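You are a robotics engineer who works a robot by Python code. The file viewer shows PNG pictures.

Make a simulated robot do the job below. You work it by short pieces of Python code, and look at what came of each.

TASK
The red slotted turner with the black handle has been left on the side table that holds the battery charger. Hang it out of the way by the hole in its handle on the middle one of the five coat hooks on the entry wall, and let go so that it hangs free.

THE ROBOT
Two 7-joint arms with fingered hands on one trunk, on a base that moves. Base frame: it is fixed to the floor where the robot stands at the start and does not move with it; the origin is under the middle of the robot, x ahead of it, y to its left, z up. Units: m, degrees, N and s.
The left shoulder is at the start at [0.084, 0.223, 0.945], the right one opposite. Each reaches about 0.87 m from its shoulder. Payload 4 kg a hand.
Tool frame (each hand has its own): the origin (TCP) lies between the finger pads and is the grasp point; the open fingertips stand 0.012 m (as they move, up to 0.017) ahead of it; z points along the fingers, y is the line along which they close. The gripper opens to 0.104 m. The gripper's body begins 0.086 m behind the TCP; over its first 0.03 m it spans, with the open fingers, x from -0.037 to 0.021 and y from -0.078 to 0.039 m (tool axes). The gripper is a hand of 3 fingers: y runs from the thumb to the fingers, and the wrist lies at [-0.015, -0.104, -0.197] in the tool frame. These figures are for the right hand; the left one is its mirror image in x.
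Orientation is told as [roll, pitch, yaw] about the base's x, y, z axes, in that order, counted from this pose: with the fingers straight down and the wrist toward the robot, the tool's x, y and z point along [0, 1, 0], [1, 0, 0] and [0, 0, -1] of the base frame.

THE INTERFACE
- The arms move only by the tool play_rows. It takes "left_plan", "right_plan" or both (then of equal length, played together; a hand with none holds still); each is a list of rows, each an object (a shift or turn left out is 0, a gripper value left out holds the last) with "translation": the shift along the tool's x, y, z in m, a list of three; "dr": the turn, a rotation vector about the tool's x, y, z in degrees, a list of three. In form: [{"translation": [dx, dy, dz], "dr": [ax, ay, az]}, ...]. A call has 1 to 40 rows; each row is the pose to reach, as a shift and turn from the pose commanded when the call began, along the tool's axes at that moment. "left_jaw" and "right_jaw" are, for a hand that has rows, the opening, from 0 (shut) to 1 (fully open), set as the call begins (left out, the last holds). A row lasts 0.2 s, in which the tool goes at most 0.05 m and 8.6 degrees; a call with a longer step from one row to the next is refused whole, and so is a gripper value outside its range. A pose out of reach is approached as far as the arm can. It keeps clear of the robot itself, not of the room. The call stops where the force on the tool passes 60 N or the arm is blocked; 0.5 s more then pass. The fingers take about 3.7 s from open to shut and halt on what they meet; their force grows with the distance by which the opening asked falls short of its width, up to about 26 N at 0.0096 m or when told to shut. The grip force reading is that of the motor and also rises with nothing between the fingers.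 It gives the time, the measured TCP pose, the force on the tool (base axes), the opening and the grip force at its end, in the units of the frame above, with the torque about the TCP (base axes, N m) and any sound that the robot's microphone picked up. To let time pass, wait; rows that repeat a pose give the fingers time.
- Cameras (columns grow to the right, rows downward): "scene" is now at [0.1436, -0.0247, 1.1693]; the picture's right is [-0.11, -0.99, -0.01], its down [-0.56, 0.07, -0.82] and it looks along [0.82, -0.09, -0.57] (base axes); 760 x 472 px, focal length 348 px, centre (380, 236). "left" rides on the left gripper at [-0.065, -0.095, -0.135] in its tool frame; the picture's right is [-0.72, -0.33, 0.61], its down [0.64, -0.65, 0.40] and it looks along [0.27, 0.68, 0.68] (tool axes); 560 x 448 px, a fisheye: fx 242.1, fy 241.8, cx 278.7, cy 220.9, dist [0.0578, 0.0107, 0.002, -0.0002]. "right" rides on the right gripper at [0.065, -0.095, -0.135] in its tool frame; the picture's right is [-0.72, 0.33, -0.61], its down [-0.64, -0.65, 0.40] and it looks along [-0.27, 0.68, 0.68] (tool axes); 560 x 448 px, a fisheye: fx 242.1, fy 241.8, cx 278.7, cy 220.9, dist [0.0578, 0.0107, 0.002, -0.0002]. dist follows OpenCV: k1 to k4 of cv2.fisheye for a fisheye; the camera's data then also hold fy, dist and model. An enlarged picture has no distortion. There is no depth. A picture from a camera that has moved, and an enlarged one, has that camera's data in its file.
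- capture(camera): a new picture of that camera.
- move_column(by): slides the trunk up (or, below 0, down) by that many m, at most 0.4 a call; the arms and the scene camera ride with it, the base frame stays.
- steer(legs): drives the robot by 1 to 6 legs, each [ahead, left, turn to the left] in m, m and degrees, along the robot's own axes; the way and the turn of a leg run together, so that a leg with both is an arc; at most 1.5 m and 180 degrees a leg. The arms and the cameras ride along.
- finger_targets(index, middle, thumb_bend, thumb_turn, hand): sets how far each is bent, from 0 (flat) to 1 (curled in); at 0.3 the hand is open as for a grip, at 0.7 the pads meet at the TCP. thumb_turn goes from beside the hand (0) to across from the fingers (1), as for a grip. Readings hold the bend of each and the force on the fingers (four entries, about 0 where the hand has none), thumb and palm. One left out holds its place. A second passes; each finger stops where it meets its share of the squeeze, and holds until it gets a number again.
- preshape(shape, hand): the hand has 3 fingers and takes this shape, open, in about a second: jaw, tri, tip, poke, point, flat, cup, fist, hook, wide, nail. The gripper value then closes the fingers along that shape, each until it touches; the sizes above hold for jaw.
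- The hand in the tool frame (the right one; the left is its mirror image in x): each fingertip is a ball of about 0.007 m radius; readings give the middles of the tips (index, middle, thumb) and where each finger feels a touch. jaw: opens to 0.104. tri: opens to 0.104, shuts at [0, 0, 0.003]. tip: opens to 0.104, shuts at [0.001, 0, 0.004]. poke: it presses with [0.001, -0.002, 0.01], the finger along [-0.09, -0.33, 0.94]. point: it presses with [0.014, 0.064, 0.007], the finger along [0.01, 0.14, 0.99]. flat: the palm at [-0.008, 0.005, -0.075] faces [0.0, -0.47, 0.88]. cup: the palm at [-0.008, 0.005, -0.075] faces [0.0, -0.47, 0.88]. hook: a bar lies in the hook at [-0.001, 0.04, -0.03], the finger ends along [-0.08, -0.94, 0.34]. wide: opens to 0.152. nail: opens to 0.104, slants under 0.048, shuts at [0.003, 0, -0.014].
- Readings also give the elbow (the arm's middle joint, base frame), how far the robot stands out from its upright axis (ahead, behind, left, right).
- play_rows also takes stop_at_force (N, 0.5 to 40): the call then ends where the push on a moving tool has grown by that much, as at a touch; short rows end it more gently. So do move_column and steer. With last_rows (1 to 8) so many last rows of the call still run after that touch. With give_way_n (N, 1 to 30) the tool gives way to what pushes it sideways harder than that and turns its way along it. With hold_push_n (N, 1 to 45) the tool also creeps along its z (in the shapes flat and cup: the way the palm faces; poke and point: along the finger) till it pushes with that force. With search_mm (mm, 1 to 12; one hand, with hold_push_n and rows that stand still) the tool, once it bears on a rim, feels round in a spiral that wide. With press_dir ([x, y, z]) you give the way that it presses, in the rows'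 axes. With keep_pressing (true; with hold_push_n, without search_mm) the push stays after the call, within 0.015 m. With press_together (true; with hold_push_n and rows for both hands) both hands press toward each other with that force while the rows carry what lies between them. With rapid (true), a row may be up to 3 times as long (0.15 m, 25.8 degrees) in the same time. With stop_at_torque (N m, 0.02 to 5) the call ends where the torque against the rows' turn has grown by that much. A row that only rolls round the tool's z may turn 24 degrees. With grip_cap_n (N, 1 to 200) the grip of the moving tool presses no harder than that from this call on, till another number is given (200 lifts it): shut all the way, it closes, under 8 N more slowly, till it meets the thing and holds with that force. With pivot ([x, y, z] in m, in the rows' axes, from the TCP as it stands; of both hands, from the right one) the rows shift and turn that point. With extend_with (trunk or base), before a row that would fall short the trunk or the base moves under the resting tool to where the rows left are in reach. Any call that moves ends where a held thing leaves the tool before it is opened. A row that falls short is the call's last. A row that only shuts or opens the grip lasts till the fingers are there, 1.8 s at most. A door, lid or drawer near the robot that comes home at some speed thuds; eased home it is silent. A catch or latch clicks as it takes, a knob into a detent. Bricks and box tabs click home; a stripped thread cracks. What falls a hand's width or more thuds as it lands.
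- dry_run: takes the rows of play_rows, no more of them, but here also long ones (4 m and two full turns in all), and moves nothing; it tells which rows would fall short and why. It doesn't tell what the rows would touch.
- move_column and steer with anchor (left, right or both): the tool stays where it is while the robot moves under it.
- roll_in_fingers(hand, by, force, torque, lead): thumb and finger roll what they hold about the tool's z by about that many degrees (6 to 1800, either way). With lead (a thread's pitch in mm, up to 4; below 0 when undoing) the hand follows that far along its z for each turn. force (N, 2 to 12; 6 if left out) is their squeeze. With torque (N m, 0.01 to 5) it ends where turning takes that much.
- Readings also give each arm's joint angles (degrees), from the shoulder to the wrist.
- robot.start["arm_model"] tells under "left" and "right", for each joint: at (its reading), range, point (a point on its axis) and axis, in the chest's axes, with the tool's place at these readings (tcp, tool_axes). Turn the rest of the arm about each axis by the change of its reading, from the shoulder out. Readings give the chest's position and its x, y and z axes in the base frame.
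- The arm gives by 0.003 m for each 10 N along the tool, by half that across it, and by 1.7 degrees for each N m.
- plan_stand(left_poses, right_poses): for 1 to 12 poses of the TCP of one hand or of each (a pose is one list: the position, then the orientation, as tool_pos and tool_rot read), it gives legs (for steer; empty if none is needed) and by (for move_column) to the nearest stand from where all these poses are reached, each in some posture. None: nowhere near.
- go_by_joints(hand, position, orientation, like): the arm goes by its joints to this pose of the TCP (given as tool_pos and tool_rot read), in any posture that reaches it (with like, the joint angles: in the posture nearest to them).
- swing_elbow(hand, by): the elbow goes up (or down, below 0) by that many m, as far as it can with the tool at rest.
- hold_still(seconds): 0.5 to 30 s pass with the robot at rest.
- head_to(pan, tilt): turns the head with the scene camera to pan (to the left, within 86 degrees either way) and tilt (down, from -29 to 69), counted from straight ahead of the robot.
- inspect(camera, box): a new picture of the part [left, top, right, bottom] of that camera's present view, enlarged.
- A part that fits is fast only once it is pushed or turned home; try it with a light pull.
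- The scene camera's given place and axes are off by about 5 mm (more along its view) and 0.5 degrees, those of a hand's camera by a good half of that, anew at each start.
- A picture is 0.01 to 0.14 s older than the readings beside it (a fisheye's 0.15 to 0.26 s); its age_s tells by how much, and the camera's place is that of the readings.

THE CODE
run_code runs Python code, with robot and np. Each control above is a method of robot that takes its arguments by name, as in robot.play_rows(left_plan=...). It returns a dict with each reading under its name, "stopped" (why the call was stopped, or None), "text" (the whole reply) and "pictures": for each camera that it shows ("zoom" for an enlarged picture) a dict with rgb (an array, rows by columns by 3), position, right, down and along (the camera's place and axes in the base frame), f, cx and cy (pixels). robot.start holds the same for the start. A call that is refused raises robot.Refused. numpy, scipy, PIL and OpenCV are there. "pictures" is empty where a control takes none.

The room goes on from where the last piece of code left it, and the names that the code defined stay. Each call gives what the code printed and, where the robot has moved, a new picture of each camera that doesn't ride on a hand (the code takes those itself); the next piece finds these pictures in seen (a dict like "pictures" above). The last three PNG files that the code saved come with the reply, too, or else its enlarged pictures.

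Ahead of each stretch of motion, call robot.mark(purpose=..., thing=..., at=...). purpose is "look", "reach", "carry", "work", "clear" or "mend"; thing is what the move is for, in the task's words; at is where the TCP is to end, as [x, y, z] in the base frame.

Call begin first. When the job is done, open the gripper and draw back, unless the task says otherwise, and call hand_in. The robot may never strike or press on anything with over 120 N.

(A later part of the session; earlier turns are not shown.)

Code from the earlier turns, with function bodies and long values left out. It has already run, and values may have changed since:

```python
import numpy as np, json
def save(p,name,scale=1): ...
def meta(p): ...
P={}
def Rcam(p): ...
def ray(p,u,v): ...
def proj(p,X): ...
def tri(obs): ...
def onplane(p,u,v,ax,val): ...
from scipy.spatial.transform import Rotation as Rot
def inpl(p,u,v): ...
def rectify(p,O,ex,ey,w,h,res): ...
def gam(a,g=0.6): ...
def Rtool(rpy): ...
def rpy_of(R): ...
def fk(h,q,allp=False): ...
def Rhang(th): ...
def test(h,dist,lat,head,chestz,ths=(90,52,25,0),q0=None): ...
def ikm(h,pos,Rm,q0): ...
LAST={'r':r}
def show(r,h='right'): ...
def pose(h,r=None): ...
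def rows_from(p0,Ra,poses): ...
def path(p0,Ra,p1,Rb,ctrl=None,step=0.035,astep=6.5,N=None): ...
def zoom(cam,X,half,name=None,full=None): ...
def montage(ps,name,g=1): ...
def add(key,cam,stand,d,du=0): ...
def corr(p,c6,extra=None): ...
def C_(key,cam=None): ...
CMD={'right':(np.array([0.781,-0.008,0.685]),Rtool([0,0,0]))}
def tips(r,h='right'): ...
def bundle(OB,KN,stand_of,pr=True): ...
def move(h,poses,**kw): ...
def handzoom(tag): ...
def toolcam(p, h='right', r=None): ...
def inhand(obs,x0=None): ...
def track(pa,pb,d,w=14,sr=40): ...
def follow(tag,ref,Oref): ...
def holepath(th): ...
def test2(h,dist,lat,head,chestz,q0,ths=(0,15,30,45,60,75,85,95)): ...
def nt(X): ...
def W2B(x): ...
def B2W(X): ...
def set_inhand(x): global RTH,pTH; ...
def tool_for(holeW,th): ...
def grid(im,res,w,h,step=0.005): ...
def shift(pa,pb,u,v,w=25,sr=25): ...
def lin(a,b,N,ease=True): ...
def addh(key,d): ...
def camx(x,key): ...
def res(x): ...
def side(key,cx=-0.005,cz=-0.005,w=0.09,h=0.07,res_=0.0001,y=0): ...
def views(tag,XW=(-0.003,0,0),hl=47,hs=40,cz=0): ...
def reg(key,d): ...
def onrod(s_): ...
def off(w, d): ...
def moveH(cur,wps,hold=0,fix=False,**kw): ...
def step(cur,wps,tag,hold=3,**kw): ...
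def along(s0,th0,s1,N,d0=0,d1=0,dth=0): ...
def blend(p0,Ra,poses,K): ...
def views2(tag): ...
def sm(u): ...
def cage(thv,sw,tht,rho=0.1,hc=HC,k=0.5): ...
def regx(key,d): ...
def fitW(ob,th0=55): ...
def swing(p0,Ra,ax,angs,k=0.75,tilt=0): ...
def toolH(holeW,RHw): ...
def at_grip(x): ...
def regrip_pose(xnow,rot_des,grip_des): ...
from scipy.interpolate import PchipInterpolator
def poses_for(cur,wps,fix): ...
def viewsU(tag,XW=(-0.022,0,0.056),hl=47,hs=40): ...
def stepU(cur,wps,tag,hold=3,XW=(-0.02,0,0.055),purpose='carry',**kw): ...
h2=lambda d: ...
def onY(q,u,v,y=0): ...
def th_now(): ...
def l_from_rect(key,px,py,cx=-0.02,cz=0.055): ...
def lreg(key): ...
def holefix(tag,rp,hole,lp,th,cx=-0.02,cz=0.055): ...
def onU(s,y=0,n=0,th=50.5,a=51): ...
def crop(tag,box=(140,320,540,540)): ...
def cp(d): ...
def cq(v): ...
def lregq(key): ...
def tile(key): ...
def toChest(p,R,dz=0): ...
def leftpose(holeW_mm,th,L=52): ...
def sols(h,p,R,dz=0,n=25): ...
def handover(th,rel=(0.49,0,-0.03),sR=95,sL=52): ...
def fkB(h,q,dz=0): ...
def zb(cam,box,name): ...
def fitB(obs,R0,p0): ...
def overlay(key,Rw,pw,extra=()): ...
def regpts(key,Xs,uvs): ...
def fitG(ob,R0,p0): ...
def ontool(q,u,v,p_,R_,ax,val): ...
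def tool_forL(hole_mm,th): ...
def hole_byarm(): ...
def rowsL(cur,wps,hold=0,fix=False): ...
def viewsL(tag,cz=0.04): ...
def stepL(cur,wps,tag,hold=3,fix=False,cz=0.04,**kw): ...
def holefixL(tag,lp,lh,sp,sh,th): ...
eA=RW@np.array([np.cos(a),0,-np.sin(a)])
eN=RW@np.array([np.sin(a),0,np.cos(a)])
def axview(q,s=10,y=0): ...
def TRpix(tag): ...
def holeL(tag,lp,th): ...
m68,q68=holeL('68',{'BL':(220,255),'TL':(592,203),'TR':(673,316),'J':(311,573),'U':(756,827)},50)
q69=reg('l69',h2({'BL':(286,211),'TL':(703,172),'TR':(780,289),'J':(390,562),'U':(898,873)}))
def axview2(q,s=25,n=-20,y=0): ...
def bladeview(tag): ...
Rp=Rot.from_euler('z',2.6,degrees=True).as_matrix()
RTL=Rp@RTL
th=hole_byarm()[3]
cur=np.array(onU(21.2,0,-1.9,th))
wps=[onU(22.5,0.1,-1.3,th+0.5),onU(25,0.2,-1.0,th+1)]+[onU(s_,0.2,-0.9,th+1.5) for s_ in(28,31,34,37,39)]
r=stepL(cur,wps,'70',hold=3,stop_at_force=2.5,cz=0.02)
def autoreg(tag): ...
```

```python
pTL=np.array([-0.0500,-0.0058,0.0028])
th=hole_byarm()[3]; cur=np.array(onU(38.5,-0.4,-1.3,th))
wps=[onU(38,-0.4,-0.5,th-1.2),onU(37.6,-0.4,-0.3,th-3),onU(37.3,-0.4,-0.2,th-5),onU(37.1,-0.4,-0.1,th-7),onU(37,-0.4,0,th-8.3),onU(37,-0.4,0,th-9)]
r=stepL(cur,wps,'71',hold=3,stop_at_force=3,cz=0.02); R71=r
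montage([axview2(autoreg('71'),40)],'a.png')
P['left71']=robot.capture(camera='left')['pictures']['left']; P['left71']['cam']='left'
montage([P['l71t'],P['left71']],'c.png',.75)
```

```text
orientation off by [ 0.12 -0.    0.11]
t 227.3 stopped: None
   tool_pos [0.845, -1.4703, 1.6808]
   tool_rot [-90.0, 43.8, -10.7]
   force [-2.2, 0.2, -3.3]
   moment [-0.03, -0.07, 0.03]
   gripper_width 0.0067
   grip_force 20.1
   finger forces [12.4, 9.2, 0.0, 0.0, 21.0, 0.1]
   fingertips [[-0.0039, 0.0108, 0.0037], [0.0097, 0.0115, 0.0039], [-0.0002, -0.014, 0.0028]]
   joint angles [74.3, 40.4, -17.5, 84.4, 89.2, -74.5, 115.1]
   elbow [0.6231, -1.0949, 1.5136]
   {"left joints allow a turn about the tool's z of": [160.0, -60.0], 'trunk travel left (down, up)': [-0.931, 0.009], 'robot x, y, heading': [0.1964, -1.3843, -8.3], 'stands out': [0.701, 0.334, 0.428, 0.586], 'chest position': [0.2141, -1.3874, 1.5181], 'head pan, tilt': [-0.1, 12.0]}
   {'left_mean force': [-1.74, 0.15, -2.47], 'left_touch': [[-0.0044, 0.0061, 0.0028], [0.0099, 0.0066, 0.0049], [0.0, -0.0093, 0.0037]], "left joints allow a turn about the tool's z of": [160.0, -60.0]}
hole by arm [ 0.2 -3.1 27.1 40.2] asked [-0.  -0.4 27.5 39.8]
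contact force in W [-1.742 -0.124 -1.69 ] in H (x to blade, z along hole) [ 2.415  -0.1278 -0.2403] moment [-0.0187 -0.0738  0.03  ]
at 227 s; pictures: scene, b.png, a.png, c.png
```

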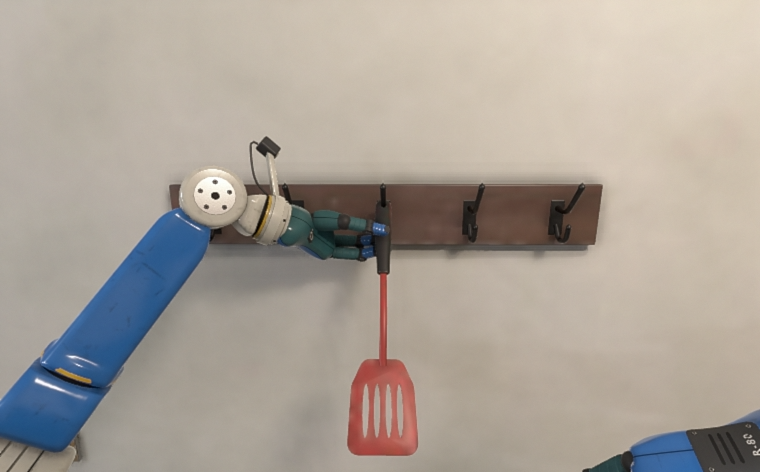

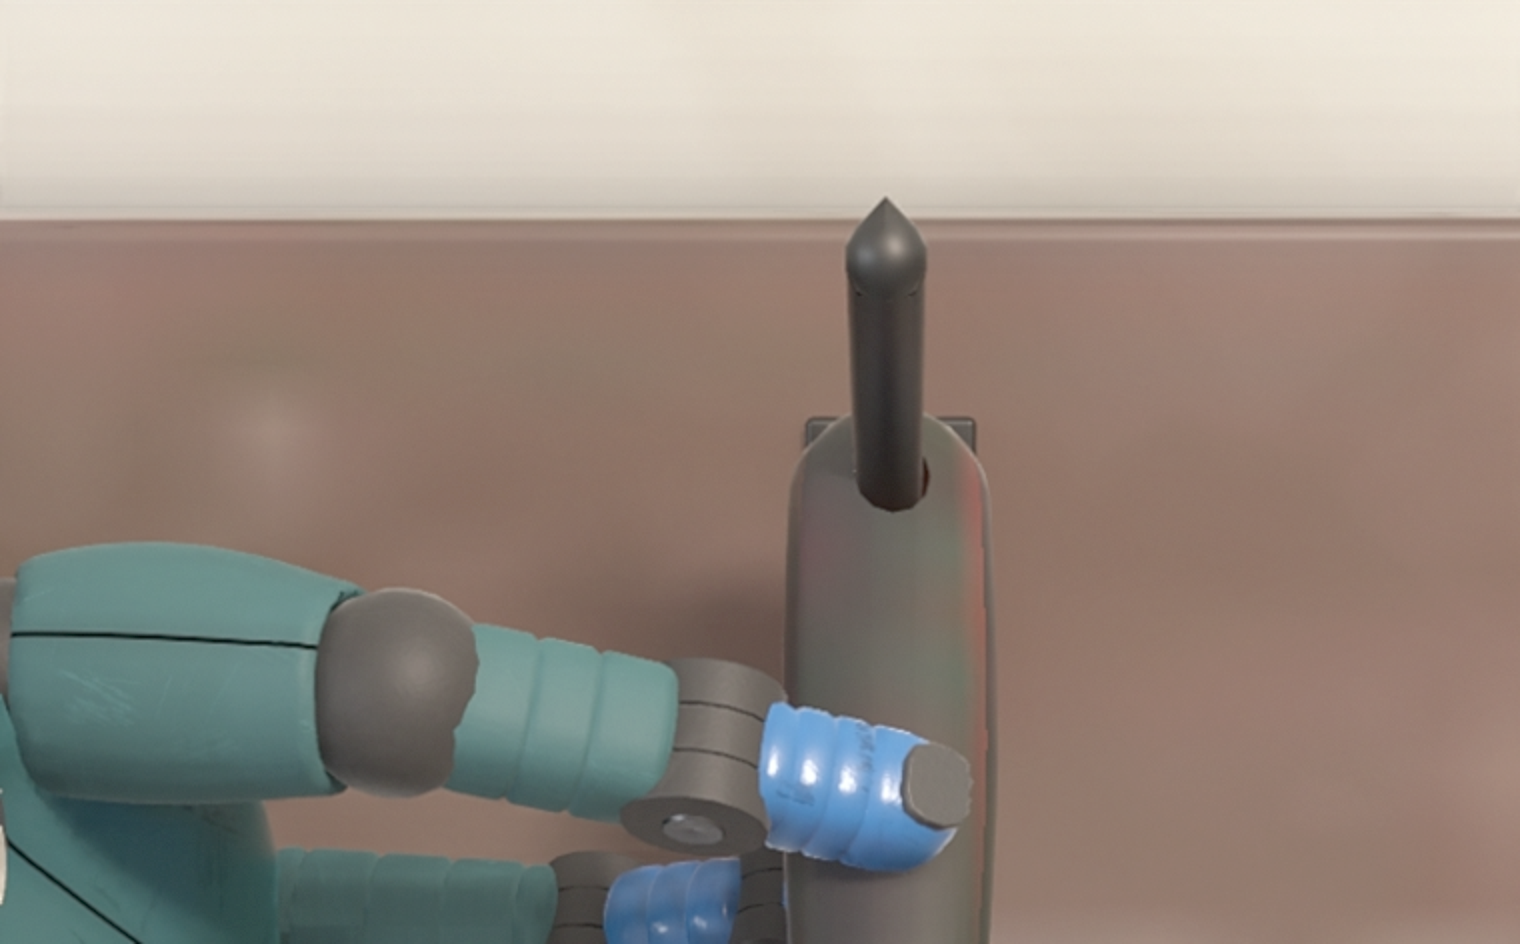

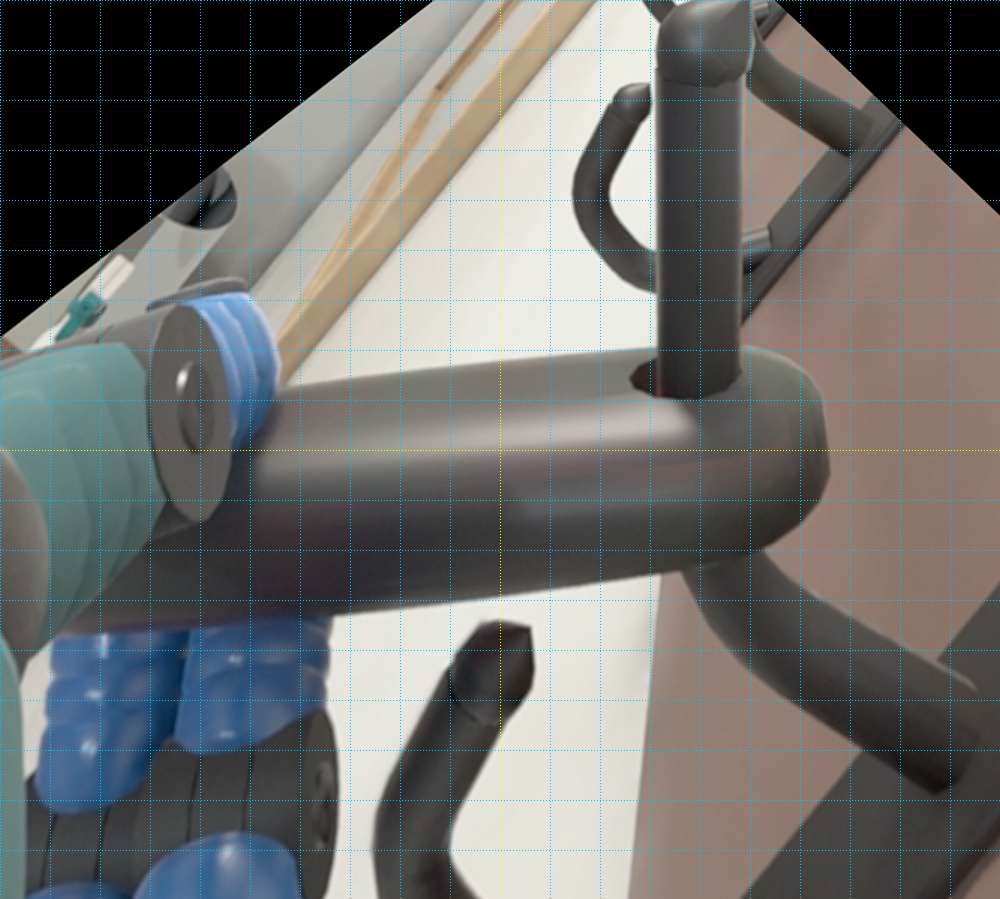

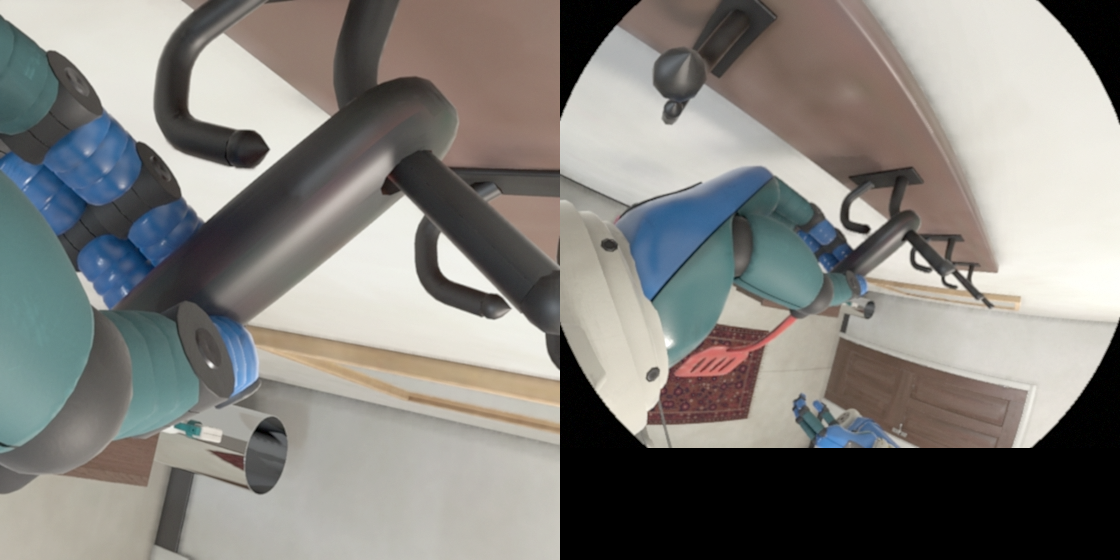

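```python
p0,Ra=pose('left'); CMD['left']=(p0,Ra)
ps=[(p0+Ra@np.array(d)/1000,Ra) for d in([1,0,0],[2.5,0,0],[5,0.5,0],[8,1,-0.5],[10,1.5,-1],[10,1.5,-1],[10,1.5,-1],[10,1.5,-1])]
robot.mark(purpose='clear',thing='red slotted turner',at=ps[-1][0].tolist())
r=move('left',ps,left_jaw=0.38); R72=r
viewsL('72',0.02)
montage([axview2(autoreg('72'),40)],'a.png')
P['left72']=robot.capture(camera='left')['pictures']['left']; P['left72']['cam']='left'
montage([P['l72t'],P['left72']],'c.png',.75)
```

```text
t 229.0 stopped: None
   tool_pos [0.8398, -1.4689, 1.673]
   tool_rot [-89.8, 43.6, -10.6]
   force [0.1, 0.0, 0.1]
   moment [0.01, -0.02, 0.01]
   gripper_width 0.0398
   grip_force 0.1
   finger forces [0.0, 0.0, 0.1, 0.1, 0.1, 0.0]
   fingertips [[-0.0062, 0.0267, 0.0044], [0.0107, 0.0271, 0.0043], [0.0004, -0.0275, 0.003]]
   joint angles [72.5, 40.9, -17.2, 86.9, 88.8, -73.9, 115.6]
   elbow [0.624, -1.086, 1.5039]
   {"left joints allow a turn about the tool's z of": [170.0, -70.0], 'trunk travel left (down, up)': [-0.931, 0.009], 'robot x, y, heading': [0.1964, -1.3843, -8.3], 'stands out': [0.7, 0.334, 0.433, 0.586], 'chest position': [0.2142, -1.3878, 1.5181], 'head pan, tilt': [-0.1, 12.0]}
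   {'left_mean force': [-0.02, -0.07, -0.14], "left joints allow a turn about the tool's z of": [170.0, -70.0]}
at 229 s; pictures: scene, b.png, a.png, c.png
```

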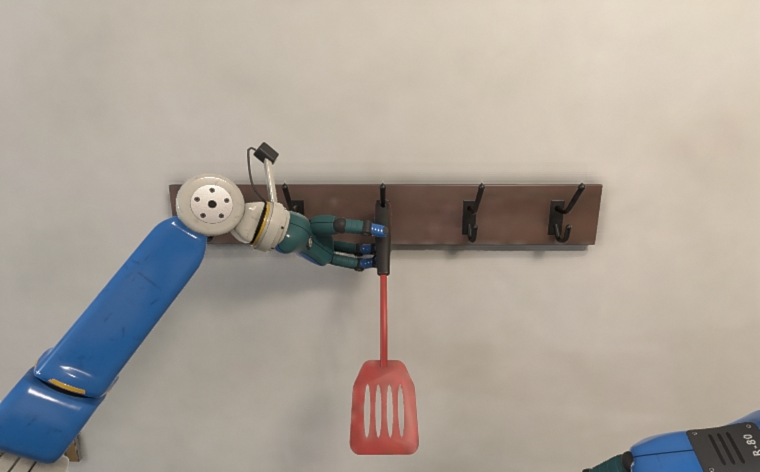

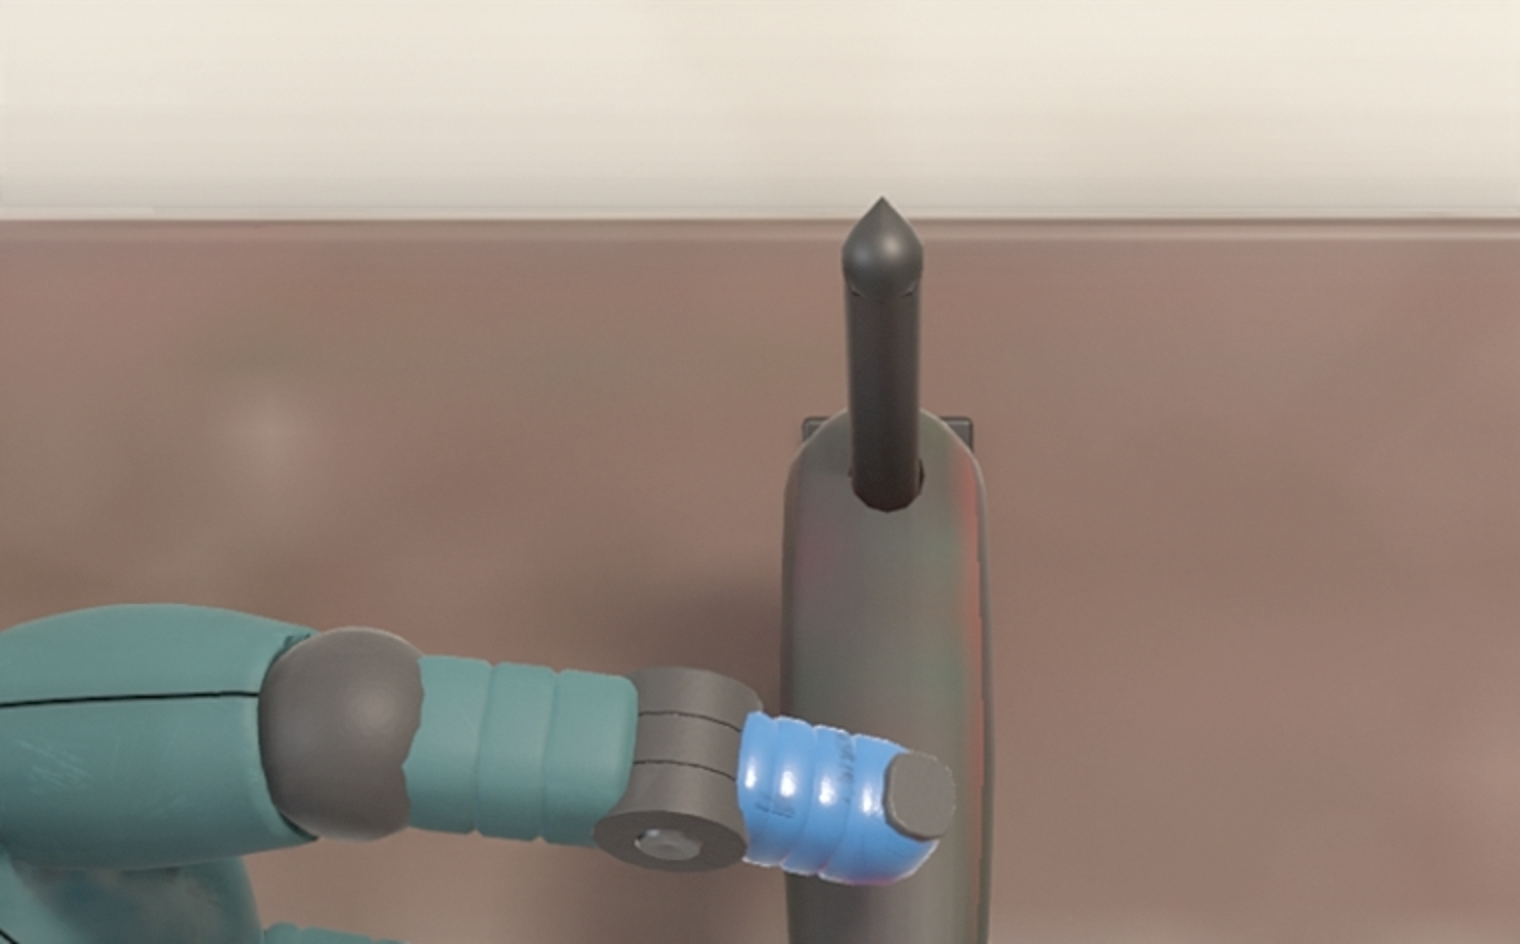

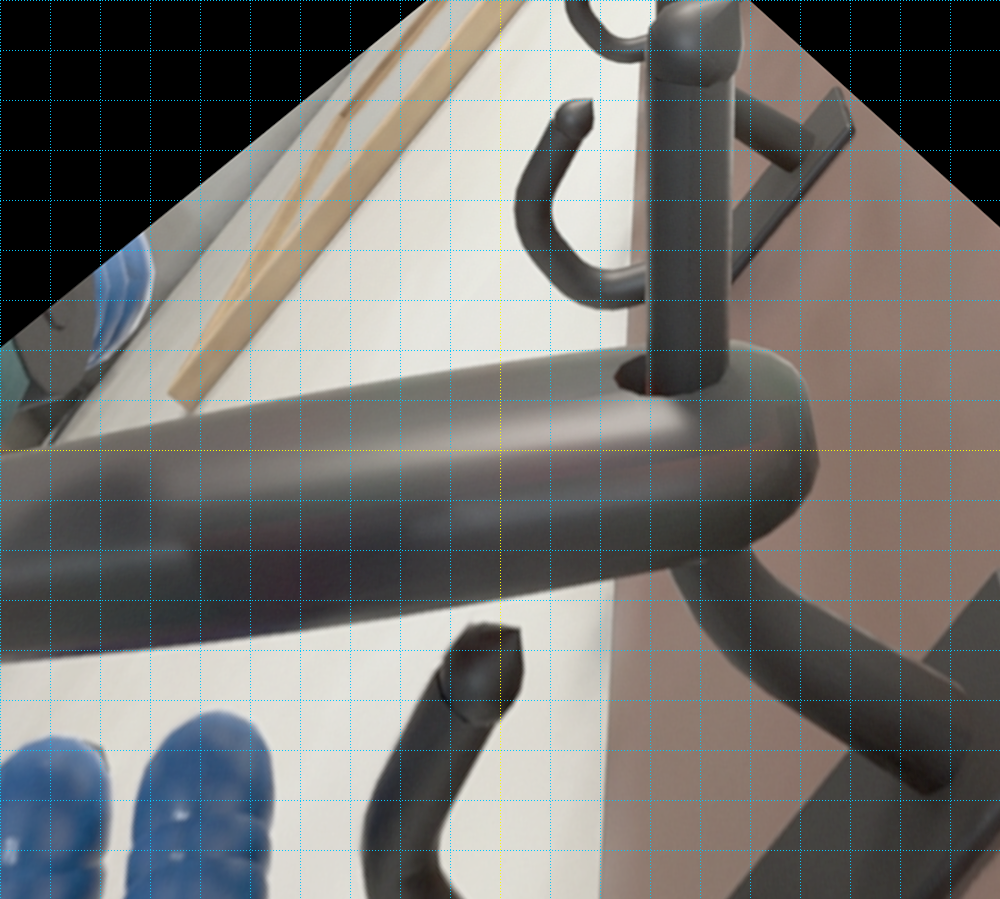

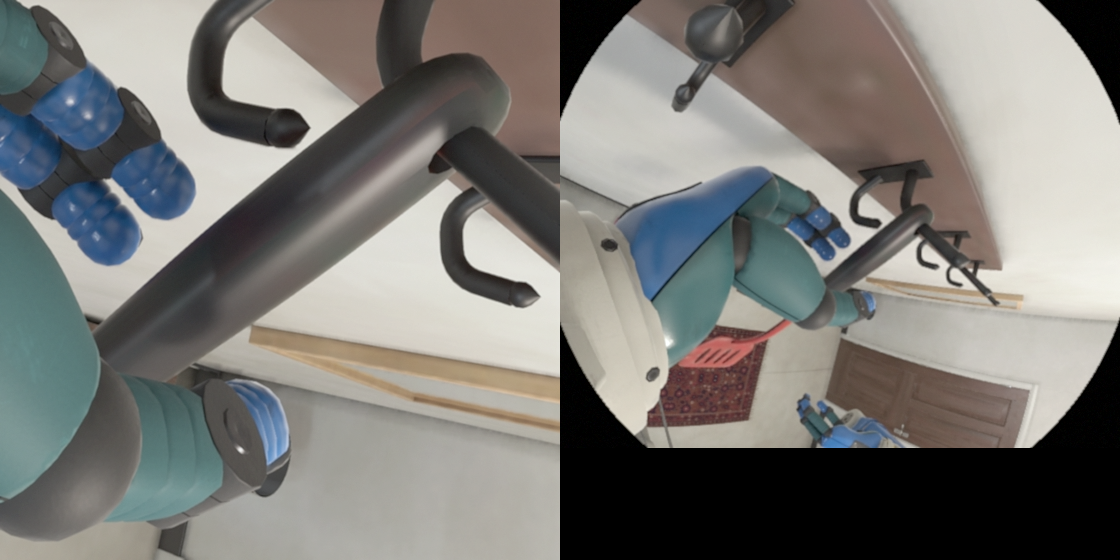

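```python
zoom('scene',W2B([-0.19,0,-0.19]),85,'s72b')
p0,Ra=CMD['left']; w0=B2W(p0); print(w0)
Kp=np.array([w0,w0+[-0.008,0.02,-0.009],w0+[-0.022,0.042,-0.019],w0+[-0.085,0.10,-0.045],[-0.23,0.21,-0.16]]); dk=np.r_[0,np.cumsum(np.linalg.norm(np.diff(Kp,axis=0),axis=1)**0.8)]
f=PchipInterpolator(dk/dk[-1],Kp); N=14
ps=[(W2B(f(sm(i/N))),Ra) for i in range(1,N+1)]
print([((p_-p0)@Ra*1000).round(0).tolist() for p_,_ in ps])
dr=robot.dry_run(left_plan=rows_from(p0,Ra,ps))['text']; print(dr)
if dr.startswith('every'):
    robot.mark(purpose='clear',thing='red slotted turner',at=ps[-1][0].tolist())
    r=move('left',ps,left_jaw=1.0); R73=r
    zoom('scene',W2B([-0.02,0,0.02]),60,'s73'); zoom('scene',W2B([-0.19,0,-0.19]),85,'s73b')
    print('hole shift px',shift(P['s72'],P['s73'],443,235,w=30,sr=10).round(2),'prong',shift(P['s72'],P['s73'],441,125,w=30,sr=10).round(2),'blade',shift(P['s72b'],P['s73b'],400,236,w=90,sr=25).round(2))
    montage([P['s73'],P['s73b']],'a.png',.75)
    P['left73']=robot.capture(camera='left')['pictures']['left']; P['left73']['cam']='left'
    montage([P['left73'],zoom('right',W2B([-0.09,0,-0.06]),85,'r73')],'b.png',.75)
```

```text
[-0.0359  0.0018 -0.0213]
[[4.0, 0.0, -8.0], [11.0, 0.0, -18.0], [21.0, -1.0, -31.0], [34.0, -5.0, -46.0], [51.0, -13.0, -62.0], [72.0, -23.0, -79.0], [94.0, -32.0, -98.0], [117.0, -39.0, -117.0], [141.0, -44.0, -135.0], [165.0, -47.0, -153.0], [189.0, -48.0, -169.0], [209.0, -49.0, -183.0], [226.0, -49.0, -194.0], [239.0, -48.0, -202.0]]
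every row is in reach
left fingertips at the last pose, as now bent (base frame): [[0.703, -1.241, 1.518], [0.692, -1.239, 1.506], [0.66, -1.232, 1.552]]
t 232.9 stopped: None
   tool_pos [0.6811, -1.2331, 1.5313]
   tool_rot [-90.0, 43.6, -10.5]
   force [0.8, 0.2, 0.5]
   moment [0.01, 0.0, -0.01]
   gripper_width 0.0977
   grip_force 0.1
   finger forces [0.0, 0.0, 0.0, 0.0, 0.0, 0.0]
   fingertips [[-0.0059, 0.0538, 0.0037], [0.0119, 0.0593, 0.0044], [0.0001, -0.06, 0.0019]]
   joint angles [13.6, 55.1, 25.6, 123.6, 109.2, -80.5, 103.8]
   elbow [0.4219, -0.9219, 1.3538]
   {"left joints allow a turn about the tool's z of": [250.0, -110.0], 'trunk travel left (down, up)': [-0.931, 0.009], 'robot x, y, heading': [0.1964, -1.3843, -8.3], 'stands out': [0.514, 0.334, 0.568, 0.584], 'chest position': [0.2122, -1.3865, 1.5161], 'head pan, tilt': [-0.1, 12.0]}
   {"left joints allow a turn about the tool's z of": [250.0, -110.0]}
hole shift px [0.32 1.08 0.99] prong [0.84 1.33 1.  ] blade [ 0.9  -1.73  0.99]
at 234 s; pictures: scene, a.png, b.png
```

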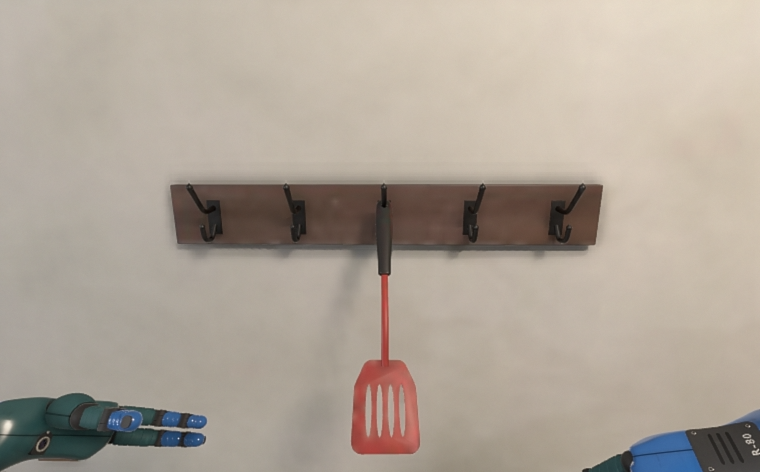

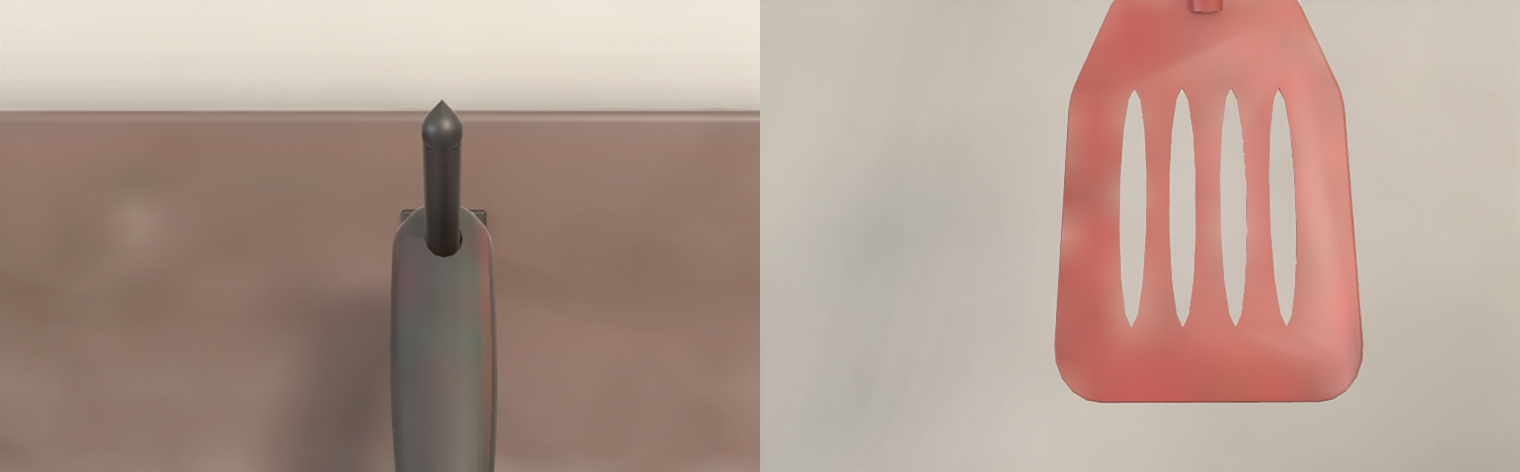

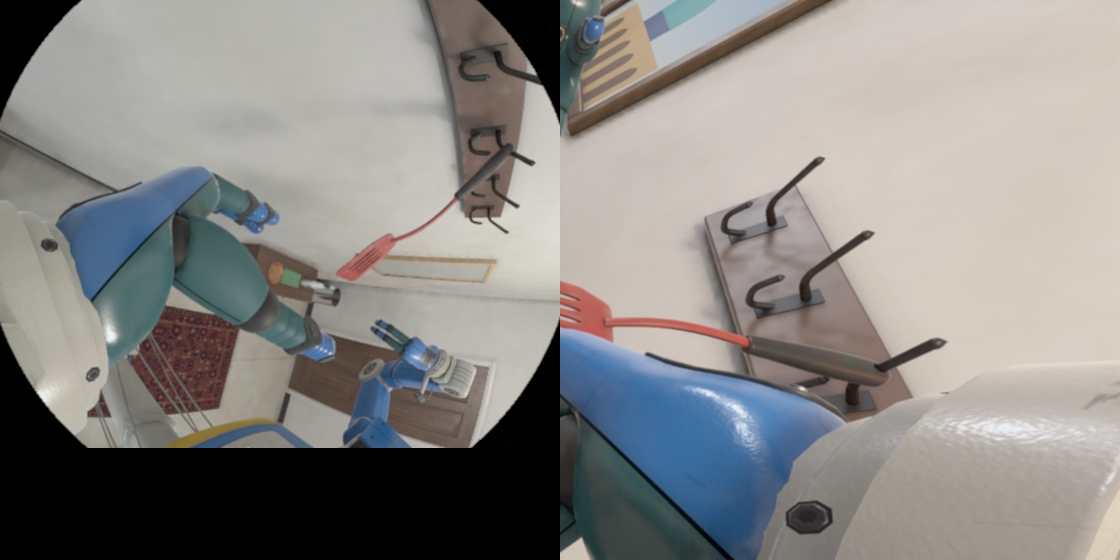

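```python
r=robot.hold_still(seconds=3); LAST['r']=r; print(r['clock'],r['left_gripper_width'],r['right_gripper_width'],r['left_finger forces'],r['right_finger forces'])
zoom('scene',W2B([-0.02,0,0.02]),60,'s74'); zoom('scene',W2B([-0.19,0,-0.19]),85,'s74b')
print('hole shift px',shift(P['s73'],P['s74'],443,235,w=30,sr=10).round(2),'blade',shift(P['s73b'],P['s74b'],400,236,w=90,sr=25).round(2))
fitW([(C_('s73'),dict(hole=(444,240)),1),(C_('s73b'),dict(s1R=(375,89),s1L=(371,327),s4R=(519,89),s4L=(527,326)),0.5),(C_('r73'),dict(hole=(317,367)),0.5)],th0=42)
P['right74']=robot.capture(camera='right')['pictures']['right']; P['right74']['cam']='right'
T_=[grid(gam(rectify(C_(k),[0.68,-1.5,0.005],[0,-1,0],[-1,0,0],0.8,0.6,0.0018),.8),0.0018,0.8,0.6,0.1) for k in('sW','scene54','right74')]
montage(T_,'a.png')
montage([zoom('right',[0.85,-0.15,0.63],45,'r74t'),P['s0']],'b.png',.85)
montage([zoom('left',W2B([-0.06,0,-0.04]),85,'l74')],'c.png',.75)
```

```text
239.2 0.0977 0.0389 [0.0, 0.0, 0.0, 0.0, 0.1, 0.1] [0.0, 0.1, 0.0, 0.1, 0.1, 0.0]
hole shift px [0.13 0.05 1.  ] blade [ 0.15 -0.18  1.  ]
top [-5.2 -0.5 29.8] axis [ 0.7357  0.0941 -0.6708] theta 42.4 side tilt 5.4 handle dir [-0.6724 -0.0173 -0.74  ] from vertical 42.3 rms 0.59
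at 241 s; pictures: scene, a.png, b.png, c.png
```

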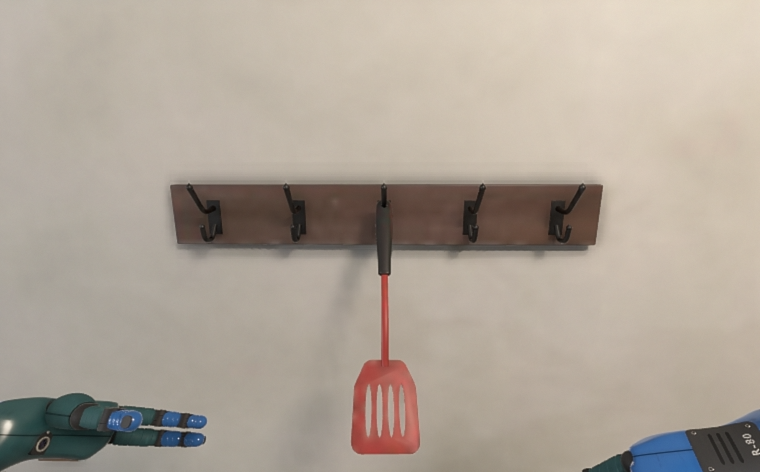

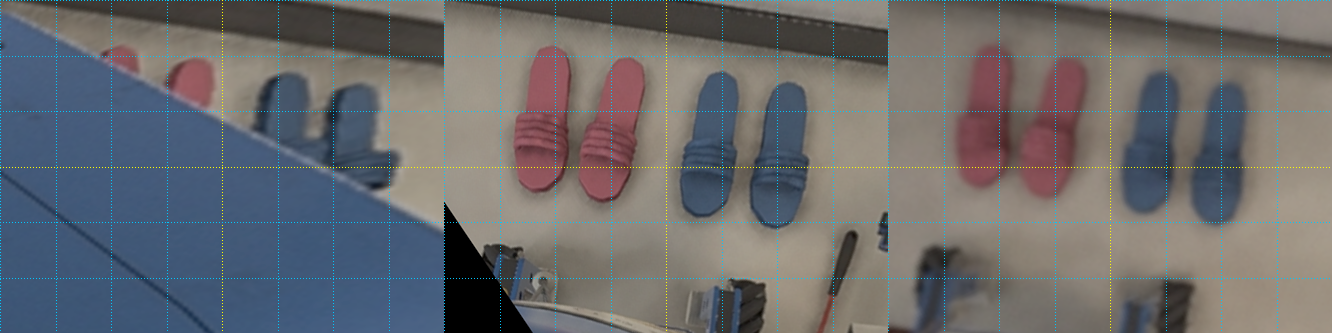

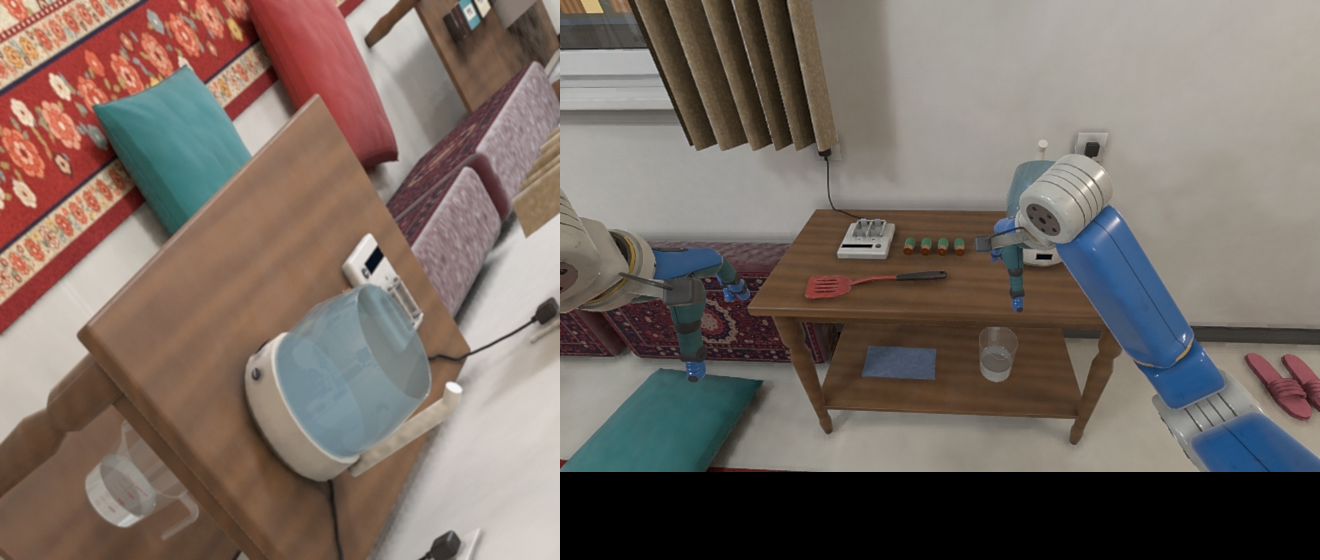

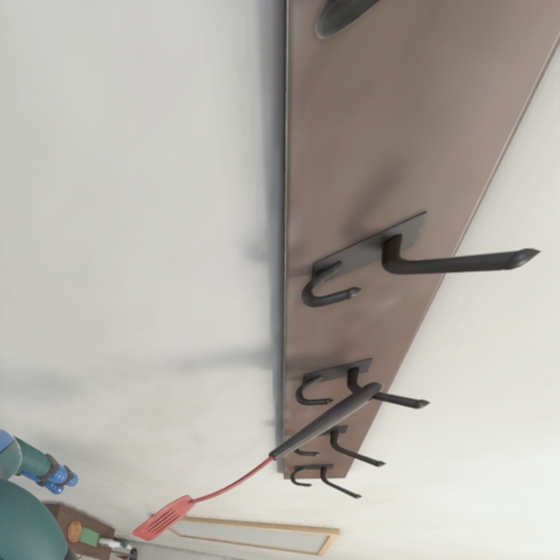

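Request:
hand_in()

```text
Handed in.
```

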